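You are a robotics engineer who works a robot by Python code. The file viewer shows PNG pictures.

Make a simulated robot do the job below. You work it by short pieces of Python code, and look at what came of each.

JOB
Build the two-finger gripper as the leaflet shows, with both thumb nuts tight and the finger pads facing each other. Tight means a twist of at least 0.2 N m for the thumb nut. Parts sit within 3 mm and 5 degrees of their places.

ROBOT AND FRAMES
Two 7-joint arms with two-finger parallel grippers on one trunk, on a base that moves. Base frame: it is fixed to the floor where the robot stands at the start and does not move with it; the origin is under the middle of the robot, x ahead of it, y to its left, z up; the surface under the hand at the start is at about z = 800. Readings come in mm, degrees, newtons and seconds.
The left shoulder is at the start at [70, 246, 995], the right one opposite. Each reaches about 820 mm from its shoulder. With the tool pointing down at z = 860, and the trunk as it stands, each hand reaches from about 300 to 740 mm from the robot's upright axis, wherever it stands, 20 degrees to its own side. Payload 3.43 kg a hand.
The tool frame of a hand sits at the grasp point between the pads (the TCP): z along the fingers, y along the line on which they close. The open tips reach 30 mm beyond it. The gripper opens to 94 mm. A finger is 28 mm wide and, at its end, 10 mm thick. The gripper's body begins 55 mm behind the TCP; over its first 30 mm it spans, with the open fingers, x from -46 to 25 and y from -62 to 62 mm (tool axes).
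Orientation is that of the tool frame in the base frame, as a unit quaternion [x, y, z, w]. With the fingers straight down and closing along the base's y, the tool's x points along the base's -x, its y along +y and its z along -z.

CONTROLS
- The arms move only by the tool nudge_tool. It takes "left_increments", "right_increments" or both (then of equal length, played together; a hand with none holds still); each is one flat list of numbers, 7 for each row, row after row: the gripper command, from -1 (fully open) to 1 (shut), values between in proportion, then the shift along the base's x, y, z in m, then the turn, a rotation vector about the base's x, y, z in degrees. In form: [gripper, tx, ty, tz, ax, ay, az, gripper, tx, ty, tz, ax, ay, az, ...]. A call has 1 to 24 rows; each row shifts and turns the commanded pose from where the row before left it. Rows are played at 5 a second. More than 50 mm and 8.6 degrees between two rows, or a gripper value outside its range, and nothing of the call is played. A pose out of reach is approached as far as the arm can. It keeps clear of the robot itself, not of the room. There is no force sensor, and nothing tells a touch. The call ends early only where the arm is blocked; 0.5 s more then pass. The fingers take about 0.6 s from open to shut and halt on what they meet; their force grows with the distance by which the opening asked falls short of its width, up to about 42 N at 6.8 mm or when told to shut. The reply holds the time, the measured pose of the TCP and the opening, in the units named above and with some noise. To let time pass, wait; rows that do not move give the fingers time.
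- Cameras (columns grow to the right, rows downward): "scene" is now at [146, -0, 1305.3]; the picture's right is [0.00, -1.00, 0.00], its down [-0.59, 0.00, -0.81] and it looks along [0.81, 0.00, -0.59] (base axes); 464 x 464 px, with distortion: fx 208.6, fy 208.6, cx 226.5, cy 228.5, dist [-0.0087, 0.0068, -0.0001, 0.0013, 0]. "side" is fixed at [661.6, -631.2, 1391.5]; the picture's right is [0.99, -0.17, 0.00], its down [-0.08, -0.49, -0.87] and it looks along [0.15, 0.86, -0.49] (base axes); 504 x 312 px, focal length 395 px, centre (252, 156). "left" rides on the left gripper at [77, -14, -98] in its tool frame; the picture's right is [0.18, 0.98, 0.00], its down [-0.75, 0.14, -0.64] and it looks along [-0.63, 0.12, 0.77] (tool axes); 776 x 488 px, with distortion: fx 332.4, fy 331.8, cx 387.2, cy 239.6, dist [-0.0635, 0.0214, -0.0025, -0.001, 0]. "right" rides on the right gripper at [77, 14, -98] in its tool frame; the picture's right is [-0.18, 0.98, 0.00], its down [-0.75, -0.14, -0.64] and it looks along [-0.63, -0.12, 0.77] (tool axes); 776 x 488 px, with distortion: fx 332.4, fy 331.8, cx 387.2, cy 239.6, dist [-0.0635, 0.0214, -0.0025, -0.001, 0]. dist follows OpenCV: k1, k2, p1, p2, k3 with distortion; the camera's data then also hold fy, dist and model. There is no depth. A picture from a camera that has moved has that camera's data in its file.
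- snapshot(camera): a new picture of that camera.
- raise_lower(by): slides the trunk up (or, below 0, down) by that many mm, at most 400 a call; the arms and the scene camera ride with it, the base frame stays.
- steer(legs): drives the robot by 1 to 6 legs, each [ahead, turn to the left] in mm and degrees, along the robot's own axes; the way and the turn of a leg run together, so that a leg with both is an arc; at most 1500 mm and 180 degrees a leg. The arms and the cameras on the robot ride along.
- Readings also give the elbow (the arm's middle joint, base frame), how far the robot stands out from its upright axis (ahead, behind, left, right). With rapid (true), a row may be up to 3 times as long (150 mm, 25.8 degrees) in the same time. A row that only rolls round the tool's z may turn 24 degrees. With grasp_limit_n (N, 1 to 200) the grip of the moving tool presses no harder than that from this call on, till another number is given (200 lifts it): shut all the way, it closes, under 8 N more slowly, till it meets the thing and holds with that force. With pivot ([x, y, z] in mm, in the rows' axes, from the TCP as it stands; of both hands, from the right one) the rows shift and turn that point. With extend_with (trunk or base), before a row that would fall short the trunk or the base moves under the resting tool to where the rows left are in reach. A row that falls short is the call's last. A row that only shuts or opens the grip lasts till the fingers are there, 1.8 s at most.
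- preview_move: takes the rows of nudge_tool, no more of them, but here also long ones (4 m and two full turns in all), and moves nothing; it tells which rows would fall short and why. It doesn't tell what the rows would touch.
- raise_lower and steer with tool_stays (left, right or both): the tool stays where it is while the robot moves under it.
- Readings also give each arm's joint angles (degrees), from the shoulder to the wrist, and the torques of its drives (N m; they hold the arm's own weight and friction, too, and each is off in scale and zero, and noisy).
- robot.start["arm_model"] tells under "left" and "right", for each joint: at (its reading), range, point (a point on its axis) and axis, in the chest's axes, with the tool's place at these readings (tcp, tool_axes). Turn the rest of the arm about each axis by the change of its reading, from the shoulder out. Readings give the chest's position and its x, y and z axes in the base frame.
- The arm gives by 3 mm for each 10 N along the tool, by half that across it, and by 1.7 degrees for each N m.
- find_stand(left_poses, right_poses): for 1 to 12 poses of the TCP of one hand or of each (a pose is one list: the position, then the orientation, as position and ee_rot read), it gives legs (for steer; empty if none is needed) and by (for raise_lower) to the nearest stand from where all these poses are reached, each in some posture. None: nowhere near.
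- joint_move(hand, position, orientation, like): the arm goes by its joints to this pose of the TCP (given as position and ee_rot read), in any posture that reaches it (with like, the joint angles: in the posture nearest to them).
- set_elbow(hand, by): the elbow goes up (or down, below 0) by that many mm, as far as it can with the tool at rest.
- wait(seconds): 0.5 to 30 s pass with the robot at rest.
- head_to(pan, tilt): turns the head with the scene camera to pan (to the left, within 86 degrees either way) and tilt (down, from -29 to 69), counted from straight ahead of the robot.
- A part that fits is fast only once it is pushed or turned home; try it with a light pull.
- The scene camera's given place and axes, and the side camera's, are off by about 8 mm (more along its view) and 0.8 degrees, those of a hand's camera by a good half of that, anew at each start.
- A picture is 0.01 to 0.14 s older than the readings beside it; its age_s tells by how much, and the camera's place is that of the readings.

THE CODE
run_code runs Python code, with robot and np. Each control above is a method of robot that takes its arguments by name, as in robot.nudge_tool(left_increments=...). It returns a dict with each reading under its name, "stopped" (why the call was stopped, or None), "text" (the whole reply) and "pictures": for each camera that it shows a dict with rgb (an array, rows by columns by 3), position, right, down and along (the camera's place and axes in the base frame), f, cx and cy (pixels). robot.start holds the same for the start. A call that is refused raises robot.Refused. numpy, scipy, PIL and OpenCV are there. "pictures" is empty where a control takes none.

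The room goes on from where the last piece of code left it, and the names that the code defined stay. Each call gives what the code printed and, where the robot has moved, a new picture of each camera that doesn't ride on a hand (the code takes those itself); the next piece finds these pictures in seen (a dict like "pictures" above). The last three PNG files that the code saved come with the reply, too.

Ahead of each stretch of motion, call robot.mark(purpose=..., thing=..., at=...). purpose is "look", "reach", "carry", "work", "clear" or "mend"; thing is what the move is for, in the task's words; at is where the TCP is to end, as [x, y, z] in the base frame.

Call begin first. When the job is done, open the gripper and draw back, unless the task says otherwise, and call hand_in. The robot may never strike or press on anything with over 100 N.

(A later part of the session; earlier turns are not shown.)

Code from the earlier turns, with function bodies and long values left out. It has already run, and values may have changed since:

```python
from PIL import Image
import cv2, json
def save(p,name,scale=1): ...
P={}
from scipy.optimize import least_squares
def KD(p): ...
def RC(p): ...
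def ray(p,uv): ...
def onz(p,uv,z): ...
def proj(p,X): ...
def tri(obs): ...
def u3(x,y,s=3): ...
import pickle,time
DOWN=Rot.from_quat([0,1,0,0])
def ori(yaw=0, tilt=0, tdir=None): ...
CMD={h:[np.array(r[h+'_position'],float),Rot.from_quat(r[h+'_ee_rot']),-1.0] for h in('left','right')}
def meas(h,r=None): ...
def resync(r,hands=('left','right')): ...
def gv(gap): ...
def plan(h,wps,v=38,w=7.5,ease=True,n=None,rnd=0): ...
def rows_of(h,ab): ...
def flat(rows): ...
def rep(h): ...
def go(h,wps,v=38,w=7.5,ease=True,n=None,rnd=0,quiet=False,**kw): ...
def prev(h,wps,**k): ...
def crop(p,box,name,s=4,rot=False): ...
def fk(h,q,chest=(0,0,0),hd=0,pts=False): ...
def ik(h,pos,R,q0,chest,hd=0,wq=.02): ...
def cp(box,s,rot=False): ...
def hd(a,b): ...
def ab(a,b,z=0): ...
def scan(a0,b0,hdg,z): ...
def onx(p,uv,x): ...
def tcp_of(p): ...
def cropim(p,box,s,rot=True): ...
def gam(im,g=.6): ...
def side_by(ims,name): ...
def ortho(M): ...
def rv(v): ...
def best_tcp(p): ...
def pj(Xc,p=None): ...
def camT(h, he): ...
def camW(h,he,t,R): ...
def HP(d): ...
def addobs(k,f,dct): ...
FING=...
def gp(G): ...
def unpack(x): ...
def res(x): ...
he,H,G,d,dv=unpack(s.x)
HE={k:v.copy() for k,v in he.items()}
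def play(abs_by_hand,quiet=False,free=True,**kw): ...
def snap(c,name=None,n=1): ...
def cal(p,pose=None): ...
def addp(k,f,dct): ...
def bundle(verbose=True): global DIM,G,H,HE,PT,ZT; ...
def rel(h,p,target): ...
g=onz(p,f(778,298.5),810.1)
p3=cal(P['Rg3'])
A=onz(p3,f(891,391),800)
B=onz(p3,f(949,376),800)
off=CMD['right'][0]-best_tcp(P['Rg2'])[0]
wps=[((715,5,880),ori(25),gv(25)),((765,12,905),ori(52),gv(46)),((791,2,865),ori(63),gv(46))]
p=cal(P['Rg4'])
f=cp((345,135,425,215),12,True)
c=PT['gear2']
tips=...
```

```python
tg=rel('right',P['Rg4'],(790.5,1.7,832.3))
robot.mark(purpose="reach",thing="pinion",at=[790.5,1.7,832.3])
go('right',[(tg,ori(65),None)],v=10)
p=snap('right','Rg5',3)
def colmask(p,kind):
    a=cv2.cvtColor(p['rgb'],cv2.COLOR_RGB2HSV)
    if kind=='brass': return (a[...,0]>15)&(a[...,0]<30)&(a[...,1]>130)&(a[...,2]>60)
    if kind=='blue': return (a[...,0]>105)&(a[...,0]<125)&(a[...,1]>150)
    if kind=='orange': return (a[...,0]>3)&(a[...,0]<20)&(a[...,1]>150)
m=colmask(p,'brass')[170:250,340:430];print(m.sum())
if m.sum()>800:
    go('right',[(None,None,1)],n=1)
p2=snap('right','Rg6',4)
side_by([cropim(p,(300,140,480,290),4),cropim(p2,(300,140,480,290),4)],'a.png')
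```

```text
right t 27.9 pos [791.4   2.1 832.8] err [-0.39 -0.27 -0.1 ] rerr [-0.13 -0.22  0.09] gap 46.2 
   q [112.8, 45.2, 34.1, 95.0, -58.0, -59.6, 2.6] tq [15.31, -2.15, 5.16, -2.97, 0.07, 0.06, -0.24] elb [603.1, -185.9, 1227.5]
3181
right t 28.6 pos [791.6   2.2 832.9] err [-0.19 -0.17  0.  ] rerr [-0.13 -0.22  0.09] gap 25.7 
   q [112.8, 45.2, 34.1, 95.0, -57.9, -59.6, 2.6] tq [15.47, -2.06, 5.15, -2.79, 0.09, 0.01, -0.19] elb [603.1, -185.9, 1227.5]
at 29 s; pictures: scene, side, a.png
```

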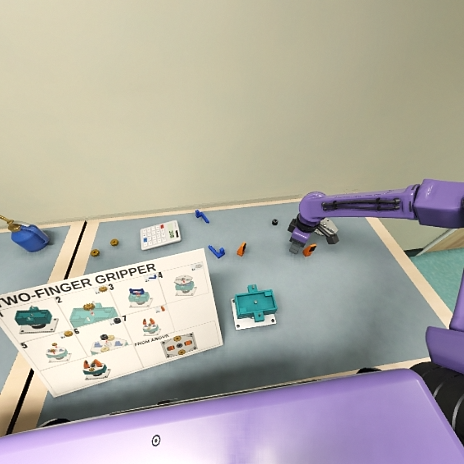

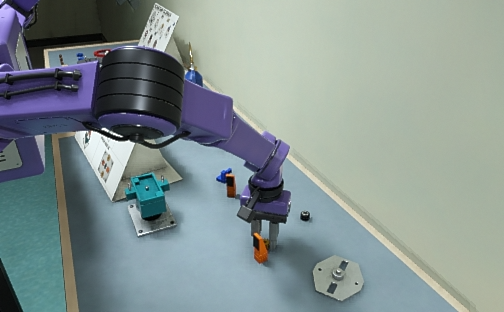

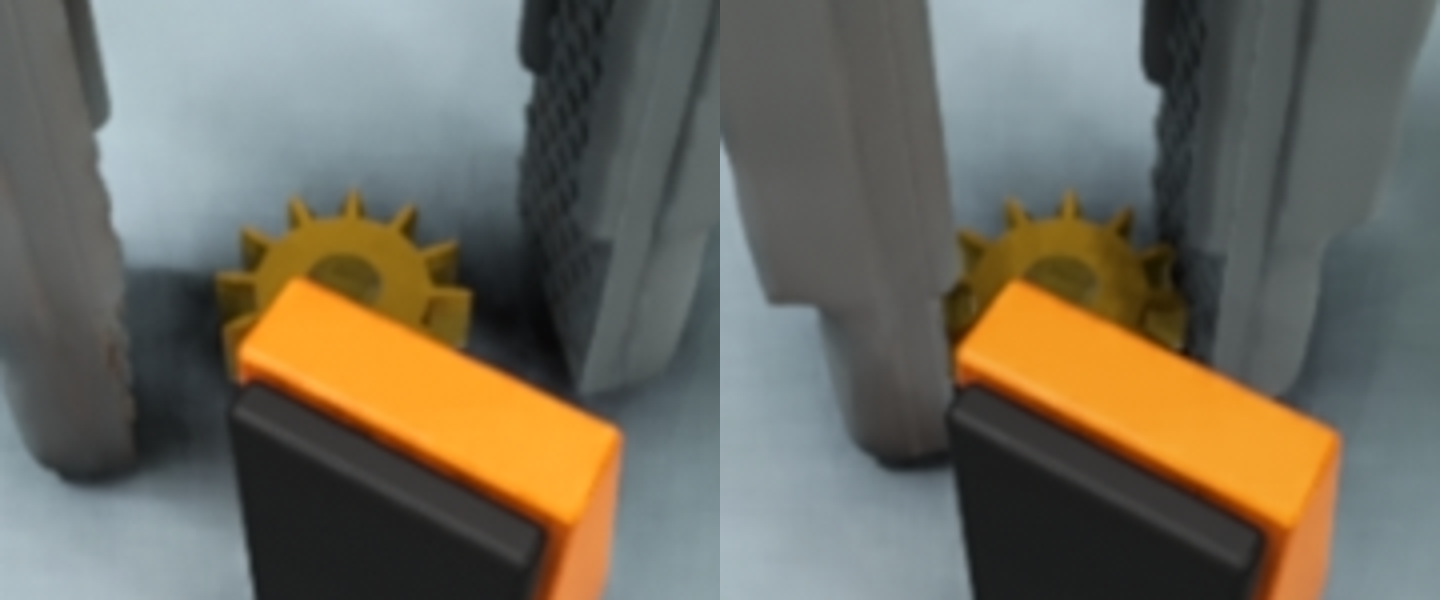

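```python
robot.mark(purpose="carry",thing="pinion",at=[545.3,141.1,911])
c0=CMD['right'][0].copy()
wps=[(c0+[0,2,75],None,None),((700,55,965),ori(45)),((590,115,965),ori(22)),((546.3,141.3,945),ori(16.2))]
prev('right',wps)
go('right',wps,v=34,rnd=.8)
p=snap('right','Rh1',6);crop(p,(0,0,776,488),'a.png',2,True)
crop(p,(260,50,520,260),'b.png',6,True)
```

```text
every row is in reach
right t 31.8 pos [544.7 140.7 944.1] err [-1.6 -0.6 -0.9] rerr [-0.24  0.08 -0.22] gap 25.7 
   q [146.1, 19.1, 37.7, 138.7, -48.7, -46.4, 91.6] tq [10.21, 1.26, 2.53, -3.32, 0.16, 0.1, -0.17] elb [541.5, -83.3, 1384.8]
at 32 s; pictures: scene, side, a.png, b.png
```

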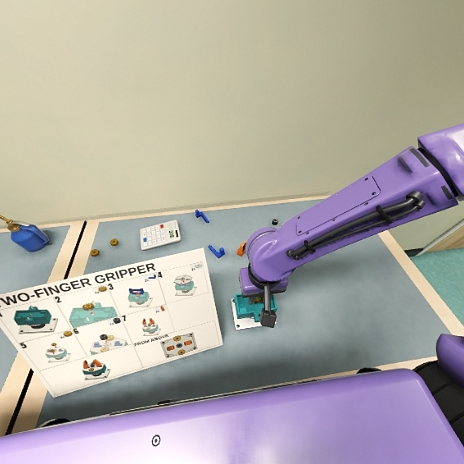

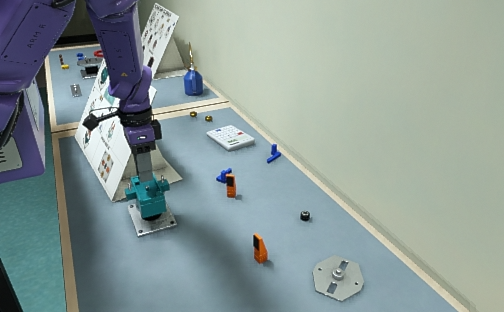

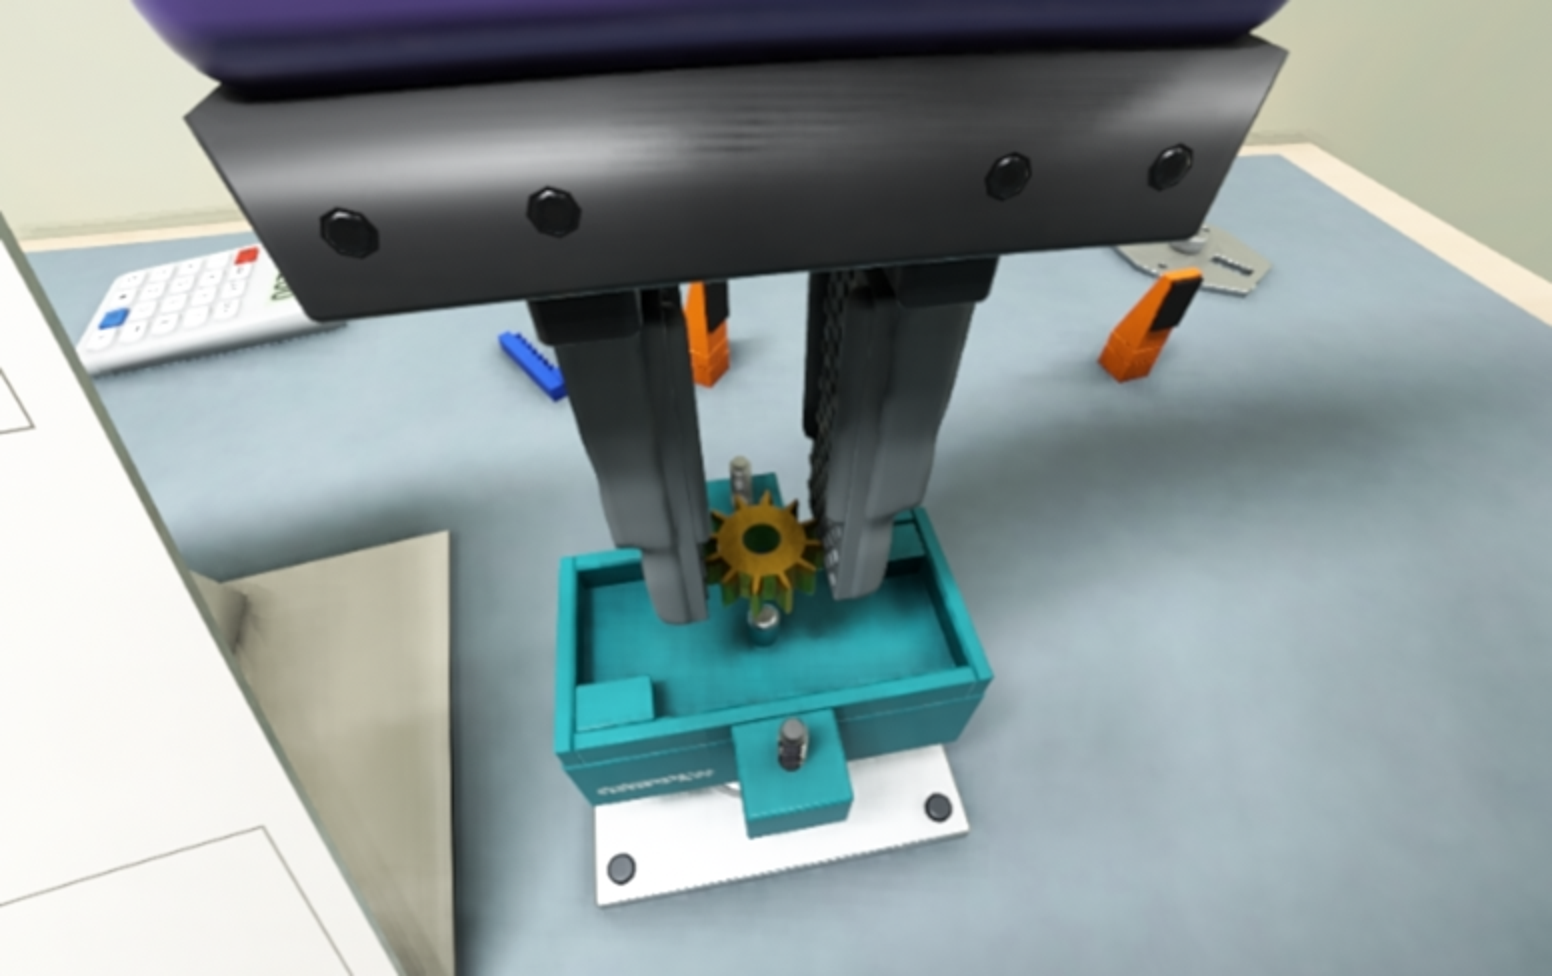

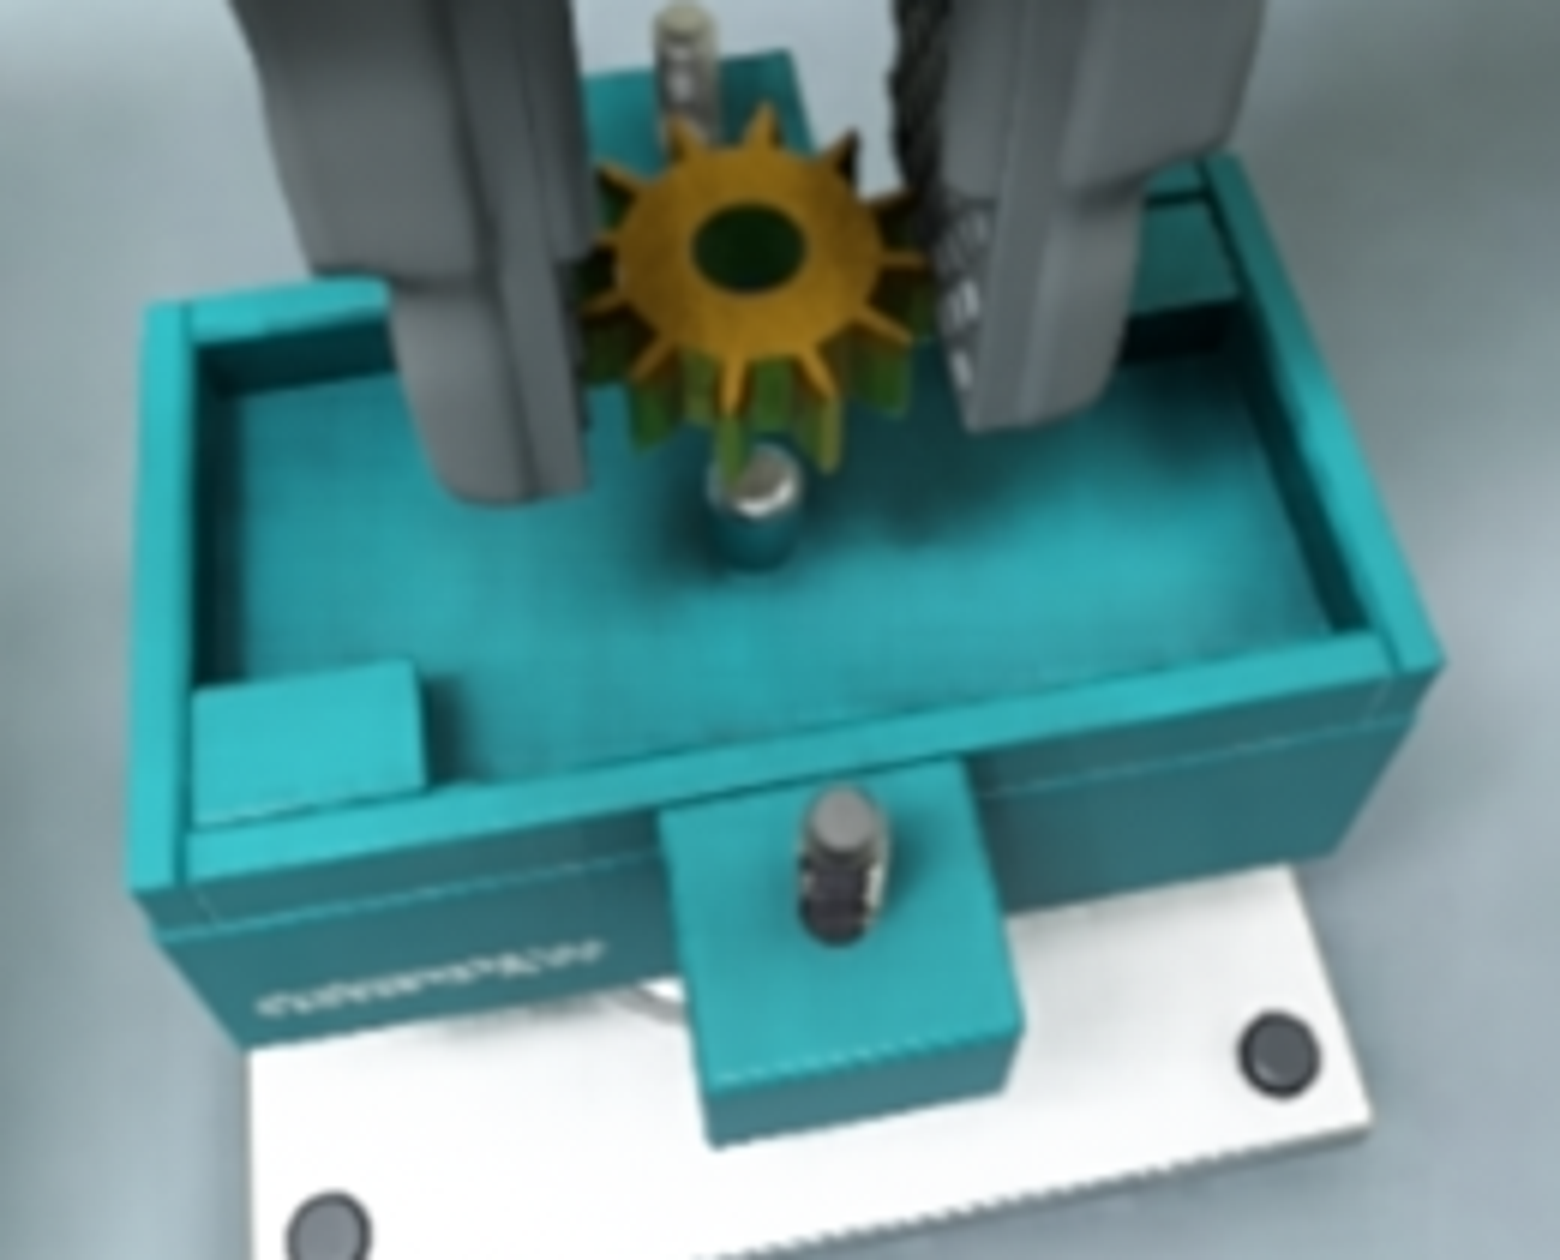

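```python
from scipy.ndimage import map_coordinates
def box(x0,x1,y0,y1,z0,z1): return (np.array([[x0,y0],[x1,y0],[x1,y1],[x0,y1]],float),z0,z1)
def cyl(cx,cy,r,z0,z1):
    a=np.arange(16)*np.pi/8;return (np.c_[cx+r*np.cos(a),cy+r*np.sin(a)],z0,z1)
def occluded(X,C,prisms,shr=.2):
    D=C-X;occ=np.zeros(len(X),bool)
    for poly,z0,z1 in prisms:
        e=np.roll(poly,-1,0)-poly;n=np.c_[e[:,1],-e[:,0]];n/=np.linalg.norm(n,axis=1)[:,None]
        if np.sum(n*(poly-poly.mean(0)))<0:n=-n
        N=np.r_[np.c_[n,np.zeros(len(n))],[[0,0,1],[0,0,-1]]];d=np.r_[(n*poly).sum(1),max(z0,z1),-min(z0,z1)]-shr
        a=d-X@N.T;b=D@N.T
        with np.errstate(divide='ignore',invalid='ignore'):
            t=a/b
        lo=np.where(b<0,t,0).max(1).clip(0);hi=np.where(b>0,t,1).min(1)
        occ|=(lo<hi)&~((b==0)&(a<0)).any(1)
    return occ
class E:
    def __init__(s,C): s.X=[];s.T=[];s.C=C;s.L=[]
    def seg(s,a,b,n,m=.08,l=''):
        a=np.array(a,float);b=np.array(b,float);t=np.linspace(m,1-m,n) if n>1 else np.array([.5])
        s.X.append(a+t[:,None]*(b-a));s.T.append(np.tile((b-a)/np.linalg.norm(b-a),(n,1)));s.L+=[l]*n
    def circ(s,cx,cy,z,r,n=20,l='',half=0):
        a=np.arange(n)*2*np.pi/n
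        if half: a=np.arctan2(s.C[1]-cy,s.C[0]-cx)+(0 if half>0 else np.pi)+np.linspace(-1.3,1.3,n)
        s.X.append(np.c_[cx+r*np.cos(a),cy+r*np.sin(a),np.full(n,z)]);s.T.append(np.c_[-np.sin(a),np.cos(a),np.zeros(n)]);s.L+=[l]*n
    def sil(s,cx,cy,r,z0,z1,n=4,l=''):
        dx,dy=s.C[0]-cx,s.C[1]-cy;a0=np.arctan2(dy,dx);da=np.arccos(min(r/np.hypot(dx,dy),.99))
        for a in(a0+da,a0-da): s.seg((cx+r*np.cos(a),cy+r*np.sin(a),z0),(cx+r*np.cos(a),cy+r*np.sin(a),z1),n,.15,l)
    def out(s): return np.concatenate(s.X),np.concatenate(s.T)
def m_house(d,C,occ=False):
    Lx,Ly,ix,iy,hw,hb,bx,by,bh,ly,lx,lh,sx,sh,sr,pr,px,py,pz,lz=[d[k] for k in 'Lx Ly ix iy hw hb bx by bh ly lx lh sx sh sr pr px py pz lz'.split()]
    if occ:
        o=[box(-Lx,Lx,-Ly-.5,Ly+.5,-hb,-hw),cyl(0,0,pr,-hw,-.8),cyl(0,0,30,-pz,-hb),box(-px,px,-py,py,-pz-6,-pz)]
        for s in(1,-1): o+=[box(s*ix,s*Lx,-Ly,Ly,-hw-1,0),box(-Lx,Lx,s*iy,s*Ly,-hw-1,0),box(s*bx,s*(ix+1),-s*by,-s*(iy+1),-hw-1,-bh),box(s*Lx-s,s*lx,-ly,ly,-lh,-lz),cyl(s*sx,0,sr,-1,sh-.5)]
        return o
    e=E(C)
    for s in(1,-1):
        e.seg((-Lx,s*Ly,0),(Lx,s*Ly,0),14,l='out')
        for t in(1,-1):
            e.seg((s*Lx,t*(ly+1),0),(s*Lx,t*Ly,0),10,l='out')
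            e.seg((s*Lx,t*ly,-lz),(s*lx,t*ly,-lz),6,.12,l='lug')
            e.seg((s*lx,t*ly,-lz),(s*lx,t*ly,-lh),3,.2,l='lug')
            e.seg((s*Lx,t*d['Lyb'],-hw-1),(s*Lx,t*d['Lyb'],-hb),6,.12,l='body')
        e.seg((s*lx,-ly,-lz),(s*lx,ly,-lz),7,.12,l='lug');e.seg((s*lx,-ly,-lh),(s*lx,ly,-lh),6,.12,l='lug')
        e.seg((s*ix,-s*by,0),(s*ix,s*iy,0),18,l='in');e.seg((-s*ix,-s*iy,0),(s*bx,-s*iy,0),8,l='in')
        e.seg((s*bx,-s*by,-bh),(s*ix,-s*by,-bh),4,.2,l='blk');e.seg((s*bx,-s*by,-bh),(s*bx,-s*iy,-bh),5,.15,l='blk')
        e.seg((s*Lx,-Ly,-hb),(s*Lx,Ly,-hb),14,l='body');e.seg((-Lx,s*d['Lyb'],-hb),(Lx,s*d['Lyb'],-hb),8,l='body')
        e.seg((s*px,-py,-pz),(s*px,py,-pz),14,l='plate');e.seg((-px,s*py,-pz),(px,s*py,-pz),10,l='plate')
        e.sil(s*sx,0,sr,1,sh-2,4,l='stud');e.circ(s*sx,0,0-lz,sr,7,l='stud',half=1);e.circ(s*sx,0,sh-.3,sr-.6,5,l='stud',half=-1)
    e.circ(0,0,-1.3,pr,7,l='pin',half=-1);e.circ(0,0,-hw,pr,7,l='pin',half=1)
    return e
def m_gear(d,C,occ=False):
    if occ: return [cyl(0,0,9,-d['h'],-.01)]
    e=E(C);e.circ(0,0,0,d['rh'],24)
    for k in range(12):
        a=np.radians(30*k);u=np.array([np.cos(a),np.sin(a),0]);v=np.array([-u[1],u[0],0])
        for s in(1,-1): e.seg(u*10+s*v*d['w0'],u*13+s*v*d['w1'],2,.2)
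        a+=np.radians(15);u=np.array([np.cos(a),np.sin(a),0]);v=np.array([-u[1],u[0],0]);e.seg(u*d['rr']-v,u*d['rr']+v,1)
    return e
MOD={'house':m_house,'gear':m_gear}
DM={'house':dict(Lx=26.7,Ly=51.8,Lyb=52.2,ix=22,iy=47.1,hw=9.5,hb=43,bx=11.2,by=29.6,bh=.6,ly=11.5,lx=47.6,lh=17.2,sx=37,sh=18.3,sr=2.9,pr=3.7,px=44.2,py=59.5,pz=81.3,lz=.1),
    'gear':dict(rh=4.05,rr=9.4,w0=.8,w1=.4,h=9)}
def prot(po): return rv([0,0,po[3]])@rv([po[4],po[5],0])
TF=DOWN.as_matrix()   # 'hand' frame: tool frame turned so that it is level with the base at yaw 0 (x ahead, z up)
def grip_occ(gap):
    g=gap/2-.8;o=[box(-30,50,-70,70,56,200)]
    for s in(1,-1): o+=[box(-15,15,s*g,s*(g+11.5),-31,-10),box(-15.5,15.5,s*(g-.5),s*(g+17),-14,20),box(-16,16,s*(g-.5),s*(g+21),20,60)]
    return o
OBJ={'house':dict(m='house',fr='w',po=np.r_[H,0,0])}
def view_pose(k,dv=None):
    t,R=P[k].setdefault('bt',best_tcp(P[k]));dv=P[k].get('dv',np.zeros(6)) if dv is None else dv
    return t+dv[:3],rv(dv[3:])@R
def obj_world(o,po,t,R):
    Ro=prot(po)
    if o['fr']=='w': return Ro,po[:3]
    return R@TF@Ro,t+R@TF@po[:3]
def sample(k,on,he=None,dv=None,po=None,dm=None,vis=False,others=(),skip=()):
    h=P[k]['cam'];t,R=view_pose(k,dv);Rc,C=camW(h,HE[h] if he is None else he,t,R);o=OBJ[on]
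    Ro,to=obj_world(o,o['po'] if po is None else po,t,R);dm=dm or DM[o['m']];Cl=Ro.T@(C-to)
    e=MOD[o['m']](dm,Cl);X,T=e.out();Xw=X@Ro.T+to;u=pj((Xw-C)@Rc.T)
    if not vis: return u
    Xc=(Xw-C)@Rc.T;u2=pj((Xw+.1*T@Ro.T-C)@Rc.T);tn=u2-u;ln=np.linalg.norm(tn,axis=1);tn/=ln[:,None]+1e-9
    ok=~occluded(X,Cl,MOD[o['m']](dm,Cl,True))&(u[:,0]>4)&(u[:,0]<771)&(u[:,1]>4)&(u[:,1]<483)&(Xc[:,2]>20)&(np.abs(Xc[:,0]/Xc[:,2])<1.5)&(ln*10*Xc[:,2]/332>.25)
    Rh=R@TF;ok&=~occluded((Xw-t)@Rh,Rh.T@(C-t),grip_occ(P[k]['rd'][h+'_finger_gap']),0)
    for n in others:
        if n==on: continue
        q=OBJ[n];Rq,tq=obj_world(q,q['po'],t,R);ok&=~occluded((Xw-tq)@Rq,Rq.T@(C-tq),q.get('occ') or MOD[q['m']](DM[q['m']],None,True),-.5)
    ok&=np.array([l not in skip for l in e.L])
    return u,tn,ok
def find_edges(k,u,tn,rad,thr=5):
    im=P[k].setdefault('lin',(255*(P[k]['rgb']/255.)**1.0).astype(np.float32));n=np.c_[-tn[:,1],tn[:,0]]
    s=np.arange(-rad-1,rad+1.01,.25);w=np.array([-1,0,1.])
    pts=u[:,None,None]+s[None,:,None,None]*n[:,None,None]+w[None,None,:,None]*tn[:,None,None]
    v=np.stack([map_coordinates(im[...,c],[pts[...,1],pts[...,0]],order=1,mode='nearest') for c in range(3)],-1).mean(2)
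    from scipy.ndimage import gaussian_filter1d
    g=np.linalg.norm(gaussian_filter1d(v,2.2,axis=1,order=1)*4,axis=2)
    pk=np.zeros_like(g,bool);pk[:,1:-1]=(g[:,1:-1]>=g[:,:-2])&(g[:,1:-1]>g[:,2:])&(g[:,1:-1]>thr)
    sc=np.where(pk&(np.abs(s)<=rad),np.sqrt(g)*np.exp(-.5*(s/(.7*rad))**2),0);i=sc.argmax(1).clip(1,len(s)-2);ar=np.arange(len(u))
    a,b,c=g[ar,i-1],g[ar,i],g[ar,i+1];off=s[i]+.25*.5*(a-c)/np.minimum(a-2*b+c,-1e-6)
    return u+off[:,None]*n,n,sc.max(1)>0
def fit(items,free_he=(),free_dv=(),free_po={},free_dm={},rads=(3,2,1.5),extra=None,sig=.35,dvs=(.6,.1),quiet=False):
    """items: (view,obj,others,skip); free_po: obj->sigmas(6, 0=fixed); free_dm: model->keys"""
    po0={o:OBJ[o]['po'].copy() for o in free_po};dm0={m:dict(DM[m]) for m in free_dm}
    def pack(): return np.concatenate([HE[h] for h in free_he]+[P[k].get('dv',np.zeros(6)) for k in free_dv]+[OBJ[o]['po'][np.array(s)>0] for o,s in free_po.items()]+[[DM[m][k] for k in ks] for m,ks in free_dm.items()])
    def put(x):
        i=0
        for h in free_he: HE[h]=x[i:i+6].copy();i+=6
        for k in free_dv: P[k]['dv']=x[i:i+6].copy();i+=6
        for o,s in free_po.items(): m=np.array(s)>0;OBJ[o]['po']=OBJ[o]['po'].copy();OBJ[o]['po'][m]=x[i:i+m.sum()];i+=m.sum()
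        for m,ks in free_dm.items():
            for k in ks: DM[m][k]=float(x[i]);i+=1
    items=[(tuple(it)+((),()))[:4] for it in items]
    for rad in rads:
        M=[]
        for k,on,oth,skip in items:
            u,tn,ok=sample(k,on,vis=True,others=oth,skip=skip);t,n,f_=find_edges(k,u,tn,rad);ok&=f_;M.append((ok,t[ok],n[ok]))
        def res(x):
            put(x);r_=[((sample(k,on)[ok]-t)*n).sum(1)/sig for (k,on,_,_),(ok,t,n) in zip(items,M)]
            r_=[np.sign(a)*np.sqrt(2*np.log1p(a*a/2)) for a in r_]
            for h in free_he:
                Rc,C=camT(h,HE[h]);r_+=[((pj((gp(G)-C)@Rc.T)-FING[h])/.5).ravel(),HE[h][:3]/3,HE[h][3:]/.35]
            for k in free_dv: r_+=[P[k]['dv'][:3]/dvs[0],P[k]['dv'][3:]/dvs[1]]
            for o,s in free_po.items(): s=np.array(s,float);r_.append((OBJ[o]['po']-po0[o])[s>0]/s[s>0])
            for m,ks in free_dm.items(): r_.append(np.array([DM[m][k]-dm0[m][k] for k in ks])/1.0)
            if extra: r_.append(extra())
            return np.concatenate(r_)
        s=least_squares(res,pack(),method='lm',diff_step=None,max_nfev=8*(len(pack())+1),xtol=1e-7,ftol=1e-5);put(s.x)
    if not quiet:
        for (k,on,_,_),(ok,t,n) in zip(items,M):
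            e=((sample(k,on)[ok]-t)*n).sum(1);print(k,on,ok.sum(),'med|e|',round(float(np.median(np.abs(e))),2) if len(e) else None,'dv',P[k].get('dv'))
        for o in free_po: print(o,OBJ[o]['po'])
        for m in free_dm: print(m,{k:round(v,2) for k,v in DM[m].items()})
        for h in free_he: print(h,HE[h])
    return s
def show(k,objs,box_,name=None,s=6,others=None):
    im=np.array(cropim(P[k],box_,s,False))
    for on in objs:
        u,tn,ok=sample(k,on,vis=True,others=objs if others is None else others)
        for a in (u[ok]-box_[:2]+.5)*s-.5: cv2.circle(im,(int(round(a[0])),int(round(a[1]))),2,(255,0,0) if on=='house' else (255,255,0) if OBJ[on]['m']=='rack' else (255,0,255),-1)
    im=Image.fromarray(im).rotate(180)
    if name: im.save(name)
    return im
addobs('Rh1',cp((260,50,520,260),6,True),dict(ofl=(145,303),onl=(128,890),onr=(1446,660),ofr=(1237,152),ifl=(195,345),inr=(1370,630),kn=(413,659),lfr=(790,48),lnl=(710,1090),lnr=(1025,1025),lbnl=(711,1150),lbnr=(1005,1090),sf=(686,24),sn=(842,820),pin=(756,472),pnr=(1375,1132)))
addp('Rh1',cp((0,0,776,488),2,True),dict(T_f1A=(711,387),T_f1B=(728,367),T_f2A=(1120,381),T_f2B=(1147,375)))
bundle()
for k in P:
    if 'pose' in P[k]:
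        t,R=P[k].setdefault('bt',best_tcp(P[k]));P[k]['dv']=np.r_[P[k]['pose'][0]-t,np.degrees(cv2.Rodrigues(P[k]['pose'][1]@R.T)[0].ravel())]
OBJ['house']['po']=np.r_[H,0,0]
OBJ['gearH']=dict(m='gear',fr='t',po=np.array([0,0,-22.3,15,0,0.]),occ=[cyl(0,0,13.8,-9.5,0)])
show('Rh1',['house','gearH'],(260,50,520,260),'a.png')
```

```text
{'right': array([ 6.55, -2.21,  4.73,  0.19,  0.05, -0.45]), 'left': array([ 3.42, -2.32, -0.96, -0.3 , -0.15, -0.01])}
[545.12 141.02 887.93  16.17]
[ 13.37  47.93  29.92  23.89  21.7   39.49 -64.16]
{'Lx': 26.7, 'Ly': 51.7, 't': 4.7, 'hw': 9.2, 'hb': 43.0, 'bx': 11.3, 'by': 29.6, 'bh': 0.8, 'ly': 11.5, 'lx': 47.6, 'lh': 17.3, 'sx': 36.8, 'sh': 17.9, 'ph': 0.2, 'px': 44.3, 'py': 59.4, 'pz': 81.3}
{'L0': array([-0.37, -0.2 , -0.29,  0.01, -0.01, -0.01]), 'R0': array([ 0.61,  0.12,  0.12,  0.  ,  0.06, -0.06]), 'R1': array([ 0.74,  0.01,  0.26,  0.03, -0.03,  0.01]), 'Rtrunk': array([-0.06, -0.02,  0.16,  0.01, -0.01,  0.  ]), 'Rh1': array([ 0.29,  0.51,  0.42, -0.  , -0.06,  0.07]), 'Rg1': array([-0.8 ,  0.36,  0.01,  0.05,  0.01, -0.01]), 'Rg4': array([-1.19, -0.44, -0.58, -0.02,  0.01,  0.06]), 'Rg2': array([ 0.31, -0.29, -0.17, -0.02, -0.01, -0.03])}
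{'T_f1A': array([729.43, 191.73, 800.32]), 'T_f1B': array([747.81, 184.76, 800.2 ]), 'T_r1': array([731.74, 253.85, 800.28]), 'gear': array([698.29,  -0.06, 810.47]), 'gear2': array([790.28,   1.64, 810.14]), 'T_f2A': array([760.92, -32.41, 800.46]), 'T_f2B': array([769.63, -50.42, 800.14])}
800.2759482269603
[0.67 0.2  1.06 0.05 0.09 0.08 0.67 0.31 1.1  0.08 0.12 0.1  0.61 0.48 1.2  0.1  0.17 0.35 0.69 0.66 0.27 0.49 0.99]
1.3498636532263897
0.8419754249370697
at 32 s; pictures: a.png
```

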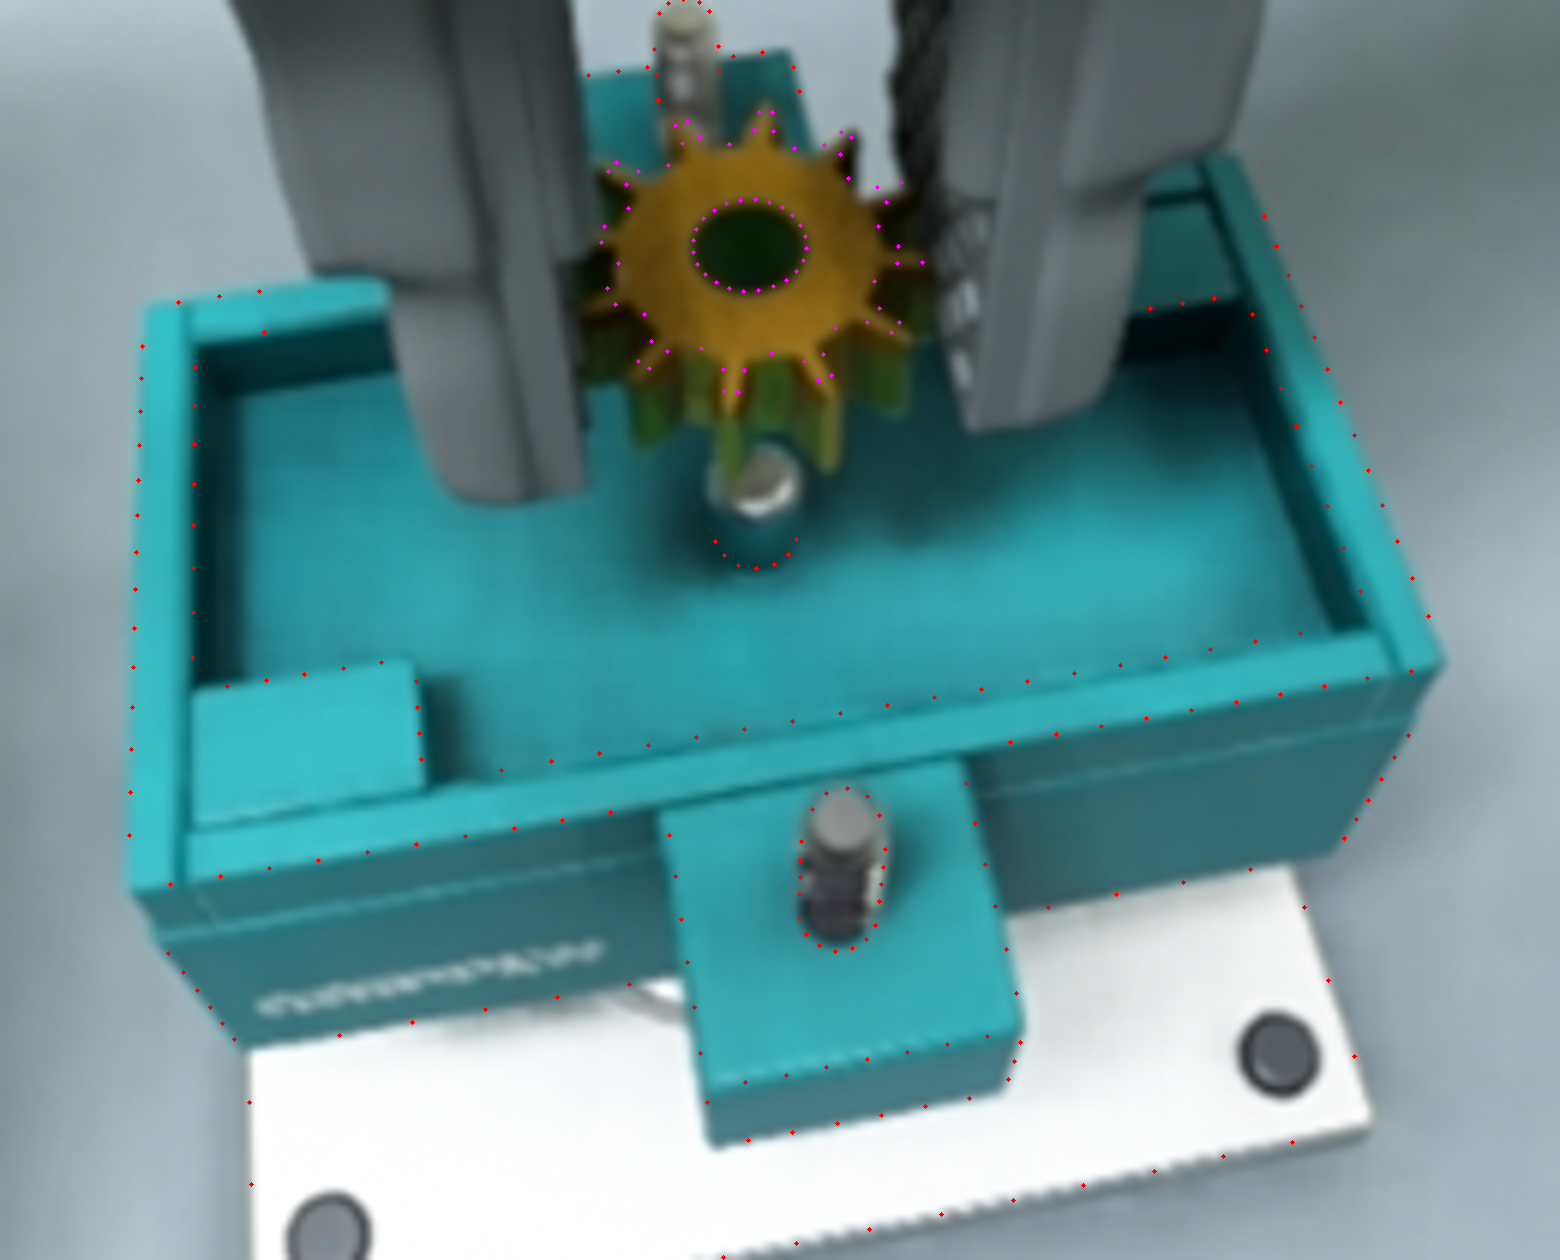

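```python
def tool_ray(h,uv):
    Rc,C=camT(h,HE[h]);K,D=KD(P['R0'])
    n=cv2.undistortPointsIter(np.array([[uv]],float),K,D,None,None,(3,50,1e-9))[0,0];return C,Rc.T@np.array([n[0],n[1],1.])
def tool_onz(h,uv,z): C,d=tool_ray(h,uv);return C+d*(z-C[2])/d[2]
f=cp((260,50,520,260),6,True)
print(tool_onz('right',f(587,490),29.92),tool_onz('right',f(970,433),29.92))
print([tool_onz('right',uv,29.92) for uv in FING['right'][:4]])
t0=time.time()
HV=['L0','R0','R1','Rtrunk','Rh1']
s=fit([(k,'house',('gearH',) if k=='Rh1' else ()) for k in HV],free_he=('right','left'),free_dv=HV,free_po={'house':[3,3,3,1,0,0]},free_dm={'house':[k for k in DM['house']]},rads=(2,1.5))
print(time.time()-t0)
s=fit([('Rh1','gearH')],free_po={'gearH':[2,2,.3,5,0,0]},free_dm={'gear':['rh','rr','w0','w1']},rads=(2,1.5))
show('Rh1',['house','gearH'],(260,50,520,260),'a.png')
t,R=view_pose('Rh1');print(t,CMD['right'][0],obj_world(OBJ['gearH'],OBJ['gearH']['po'],t,R))
```

```text
[13.4  13.73 29.92] [ 13.57 -13.52  29.92]
[array([13.26, 48.07, 29.92]), array([-13.08,  47.94,  29.92]), array([ 13.47, -48.22,  29.92]), array([-13.68, -47.95,  29.92])]
L0 house 284 med|e| 0.17 dv [-0.35 -0.39 -0.93  0.08  0.09 -0.12]
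R0 house 304 med|e| 0.21 dv [ 0.55  0.49 -0.44 -0.   -0.01  0.01]
R1 house 301 med|e| 0.21 dv [ 0.17 -0.14  0.07  0.06 -0.05 -0.02]
Rtrunk house 204 med|e| 0.21 dv [-0.07 -0.48  0.45  0.02 -0.01  0.07]
Rh1 house 207 med|e| 0.15 dv [-0.27  0.51  0.84  0.01  0.08 -0.01]
house [544.41 141.21 888.29  16.1    0.     0.  ]
house {'Lx': 26.68, 'Ly': 51.84, 'Lyb': 52.39, 'ix': 22.11, 'iy': 47.18, 'hw': 10.24, 'hb': 43.62, 'bx': 11.04, 'by': 29.4, 'bh': 0.87, 'ly': 11.77, 'lx': 47.47, 'lh': 18.81, 'sx': 36.91, 'sh': 18.23, 'sr': 2.78, 'pr': 3.68, 'px': 44.27, 'py': 59.51, 'pz': 81.71, 'lz': -0.05}
right [ 6.56 -2.21  4.74  0.18  0.03 -0.45]
left [ 3.38 -2.26 -0.98 -0.31 -0.12  0.04]
15.965733528137207
Rh1 gearH 80 med|e| 0.07 dv [-0.27  0.51  0.84  0.01  0.08 -0.01]
gearH [ -0.26   0.11 -22.3   14.83   0.     0.  ]
gear {'rh': 3.98, 'rr': 9.39, 'w0': 0.68, 'w1': 0.56, 'h': 9}
[543.84 141.12 944.9 ] [546.3 141.3 945. ] (array([[ 0.86, -0.51,  0.  ],
       [ 0.51,  0.86,  0.  ],
       [-0.  , -0.  ,  1.  ]]), array([543.52, 141.08, 922.6 ]))
at 32 s; pictures: a.png
```

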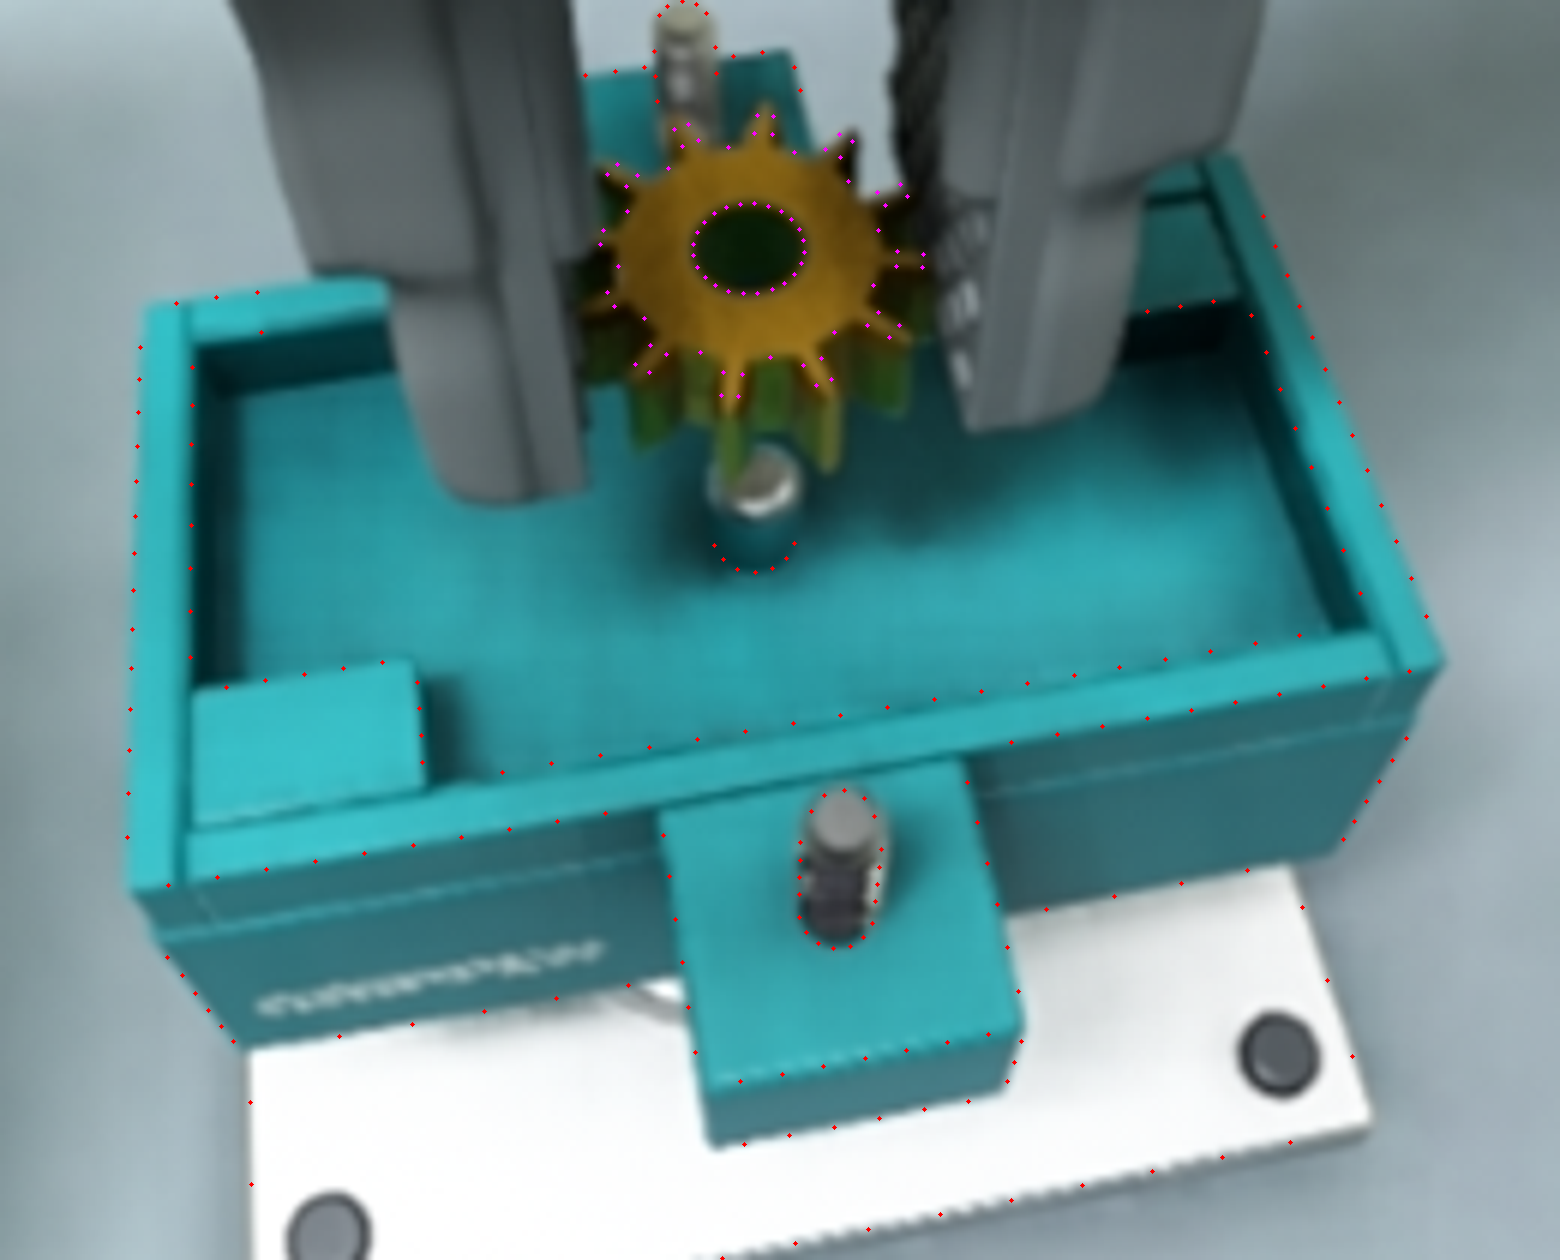

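```python
def m_rack(d,C,occ=False):
    xb,xt,xa,ye,y0,y1,hr,pu,pv,hp,t0,tp,yt=[d[k] for k in 'xb xt xa ye y0 y1 hr pu pv hp t0 tp yt'.split()]
    if occ: return [box(-xb,xt,y0,y1,0,hr),box(-xb,xa,-ye,y1,0,hr),box(-pu,pu,-pv,pv,hr-1,hp)]+[box(t0+tp*k-.6,t0+tp*k+.6,yt,y0+1,0,hr) for k in range(7)]
    e=E(C)
    for z,l in((hr,'top'),(0,'bot')):
        e.seg((-xb,y1,z),(xt,y1,z),16,.05,l);e.seg((xt,y0,z),(xt,y1,z),3,.25,l);e.seg((-xb,-ye,z),(-xb,y1,z),9,.08,l);e.seg((-xb,-ye,z),(xa,-ye,z),4,.2,l);e.seg((xa,-ye,z),(xa,yt,z),5,.15,l)
    for x,y in((-xb,y1),(xt,y1),(xt,y0),(-xb,-ye),(xa,-ye)): e.seg((x,y,0),(x,y,hr),3,.25,'vert')
    for s in(1,-1):
        e.seg((s*pu,-pv,hp),(s*pu,pv,hp),4,.2,'ptop');e.seg((-pu,s*pv,hp),(pu,s*pv,hp),4,.2,'ptop')
        for t in(1,-1): e.seg((s*pu,t*pv,hr),(s*pu,t*pv,hp),7,.12,'post')
    for k in range(7):
        x=t0+tp*k
        for s in(1,-1): e.seg((x+s*.8,y0,hr),(x+s*.5,yt,hr),2,.3,'teeth')
        if k<6: e.seg((x+2,y0,hr),(x+4.3,y0,hr),1,l='root')
    return e
MOD['rack']=m_rack
DM['rack']=dict(xb=6,xt=55,xa=6,ye=6,y0=14.5,y1=21.6,hr=10,pu=5,pv=5,hp=33,t0=12.5,tp=6.283,yt=10.3)
u=np.array([np.cos(np.radians(48)),np.sin(np.radians(48)),0]);v=np.array([-u[1],u[0],0])
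OBJ['r1']=dict(m='rack',fr='w',po=np.r_[PT['T_r1']+6*u+6*v,48,0,0])
def abox(k,on,m=12):
    u,tn,ok=sample(k,on,vis=True);lo=np.maximum(u.min(0)-m,0).astype(int);hi=np.minimum(u.max(0)+m,[776,488]).astype(int);return (lo[0],lo[1],hi[0],hi[1])
side_by([show(k,['r1'],abox(k,'r1',6),s=9) for k in ['L0','R1','R0']],'a.png')
```

```text
at 32 s; pictures: a.png
```

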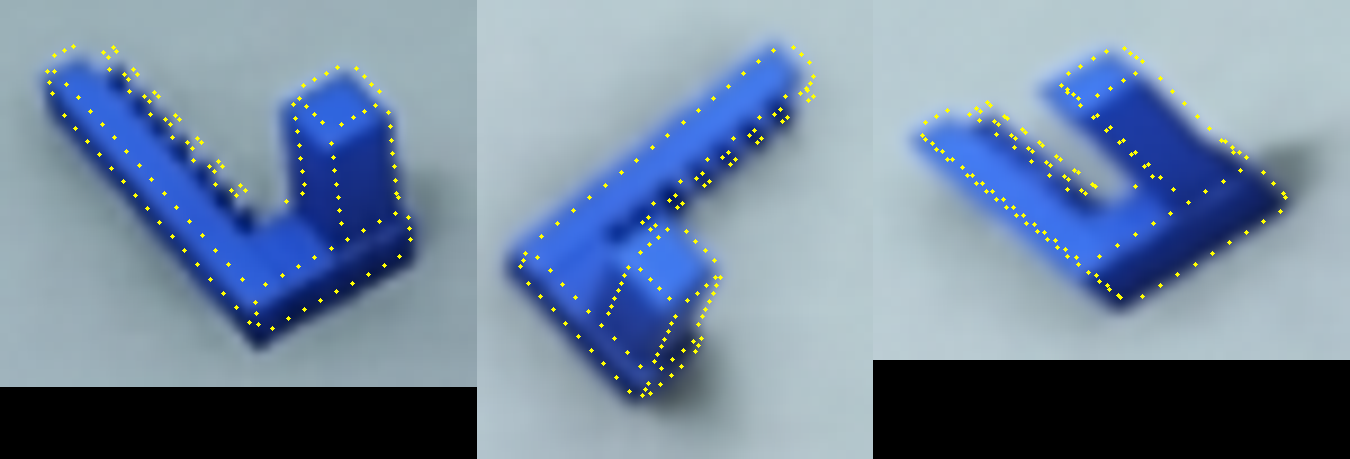

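```python
OBJ['r1']['po'][:2]+=1.2*v-1.0*u;DM['rack'].update(ye=7,xt=54,t0=10.5)
its=[(k,'r1',(),('teeth','root')) for k in ['L0','R1','R0']]
s=fit(its,free_po={'r1':[3,3,.3,3,0,0]},free_dm={'rack':'xb xt xa ye y0 hr pu pv hp'.split()},rads=(2,1.5,1.2))
side_by([show(k,['r1'],abox(k,'r1',6),s=9) for k in ['L0','R1','R0']],'a.png')
# teeth from L0 dark flanks
pc=cal(P['L0'],view_pose('L0'));f=cp((340,220,490,340),8,True);Ro=prot(OBJ['r1']['po'])
print([ (Ro.T@(onz(pc,f(*uv),808.5)-OBJ['r1']['po'][:3]))[:2] for uv in [(352,590),(372,610),(390,633),(408,655),(428,675),(447,697),(468,716)]])
# leaflet step 3: camera of the drawing from housing corners (DLT), then posts
f=cp((285,130,385,240),10,True);K,D=KD(P['Lleaf'])
und=lambda uv:cv2.undistortPoints(np.array([[f(*uv)]]),K,D)[0,0]
dd=DM['house'];Lx,Ly=dd['Lx'],dd['Ly']
pts=[((-44.3,59.5,-81.7),(83,765)),((-44.3,-59.5,-81.7),(685,1000)),((44.3,-59.5,-81.7),(908,697)),((-Lx,Ly,0),(200,377)),((-Lx,-Ly,0),(703,575)),((Lx,-Ly,0),(835,410)),((-Lx,Ly+.5,-43.6),(184,557)),((-Lx,-Ly-.5,-43.6),(697,768)),((Lx,-Ly-.5,-43.6),(830,600)),((-47.5,11.8,0),(340,522)),((-47.5,-11.8,0),(457,566)),((-47.5,-11.8,-18.8),(456,645)),((-36.9,0,0),(427,512)),((-36.9,0,18.2),(430,442))]
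A=[]
for X,uv in pts:
    x,y=und(uv);X=np.r_[np.array(X)/50,1];A+=[np.r_[X,np.zeros(4),-x*X],np.r_[np.zeros(4),X,-y*X]]
Pm=np.linalg.svd(np.array(A))[2][-1].reshape(3,4)
def pr(X): a=Pm@np.r_[np.array(X)/50,1];return a[:2]/a[2]
print([np.round((pr(X)-und(uv))*332,1) for X,uv in pts])
for uv in [(373,88),(695,218)]:
    print(least_squares(lambda z:(pr((0,z[0],z[1]))-und(uv))*332,[0,50]).x)
```

```text
Traceback (most recent call last):
  File "code30", line 2, in <module>
    OBJ['r1']['po'][:2]+=1.2*v-1.0*u;DM['rack'].update(ye=7,xt=54,t0=10.5)
    ^^^^^^^^^^^^^^^^^^^^^^^^^^^^^^^^
ValueError: operands could not be broadcast together with shapes (2,) (3,) (2,)
at 32 s; pictures: none, as the robot has not moved
```

```python
OBJ['r1']['po'][:3]+=1.2*v-1.0*u;DM['rack'].update(ye=7,xt=54,t0=10.5)
its=[(k,'r1',(),('teeth','root')) for k in ['L0','R1','R0']]
s=fit(its,free_po={'r1':[3,3,.3,3,0,0]},free_dm={'rack':'xb xt xa ye y0 hr pu pv hp'.split()},rads=(2,1.5,1.2))
side_by([show(k,['r1'],abox(k,'r1',6),s=9) for k in ['L0','R1','R0']],'a.png')
pc=cal(P['L0'],view_pose('L0'));f=cp((340,220,490,340),8,True);Ro=prot(OBJ['r1']['po'])
print([ (Ro.T@(onz(pc,f(*uv),808.5)-OBJ['r1']['po'][:3]))[:2] for uv in [(352,590),(372,610),(390,633),(408,655),(428,675),(447,697),(468,716)]])
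f=cp((285,130,385,240),10,True);K,D=KD(P['Lleaf'])
und=lambda uv:cv2.undistortPoints(np.array([[f(*uv)]]),K,D)[0,0]
dd=DM['house'];Lx,Ly=dd['Lx'],dd['Ly']
pts=[((-44.3,59.5,-81.7),(83,765)),((-44.3,-59.5,-81.7),(685,1000)),((44.3,-59.5,-81.7),(908,697)),((-Lx,Ly,0),(200,377)),((-Lx,-Ly,0),(703,575)),((Lx,-Ly,0),(835,410)),((-Lx,Ly+.5,-43.6),(184,557)),((-Lx,-Ly-.5,-43.6),(697,768)),((Lx,-Ly-.5,-43.6),(830,600)),((-47.5,11.8,0),(340,522)),((-47.5,-11.8,0),(457,566)),((-47.5,-11.8,-18.8),(456,645)),((-36.9,0,0),(427,512)),((-36.9,0,18.2),(430,442))]
A=[]
for X,uv in pts:
    x,y=und(uv);X=np.r_[np.array(X)/50,1];A+=[np.r_[X,np.zeros(4),-x*X],np.r_[np.zeros(4),X,-y*X]]
Pm=np.linalg.svd(np.array(A))[2][-1].reshape(3,4)
def pr(X): a=Pm@np.r_[np.array(X)/50,1];return a[:2]/a[2]
print([np.round((pr(X)-und(uv))*332,1) for X,uv in pts])
for uv in [(373,88),(695,218)]:
    print(least_squares(lambda z:(pr((0,z[0],z[1]))-und(uv))*332,[0,50]).x)
```

```text
L0 r1 94 med|e| 0.15 dv [-0.35 -0.39 -0.93  0.08  0.09 -0.12]
R1 r1 93 med|e| 0.18 dv [ 0.17 -0.14  0.07  0.06 -0.05 -0.02]
R0 r1 105 med|e| 0.29 dv [ 0.55  0.49 -0.44 -0.   -0.01  0.01]
r1 [728.88 262.68 800.35  47.96   0.     0.  ]
rack {'xb': 6.6, 'xt': 55.01, 'xa': 7.33, 'ye': 7.91, 'y0': 13.54, 'y1': 21.6, 'hr': 8.51, 'pu': 5.93, 'pv': 5.78, 'hp': 32.67, 't0': 10.5, 'tp': 6.28, 'yt': 10.3}
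[array([47.3 , 11.93]), array([40.83, 11.7 ]), array([34.05, 12.13]), array([27.59, 12.43]), array([21.41, 12.2 ]), array([15.03, 12.36]), array([ 9.11, 11.88])]
[array([-0.1,  0. ]), array([ 0.1, -0. ]), array([ 0.1, -0.7]), array([-0. , -0.1]), array([-0. , -0.5]), array([ 0.2, -0.3]), array([ 0.1, -0. ]), array([-0.3,  0.6]), array([-0.2,  1.1]), array([-0.1, -0.1]), array([ 0. , -0.3]), array([ 0.4, -0.2]), array([0., 0.]), array([-0.1,  0.5])]
[34.13 61.71]
[-34.56  62.1 ]
at 32 s; pictures: a.png
```

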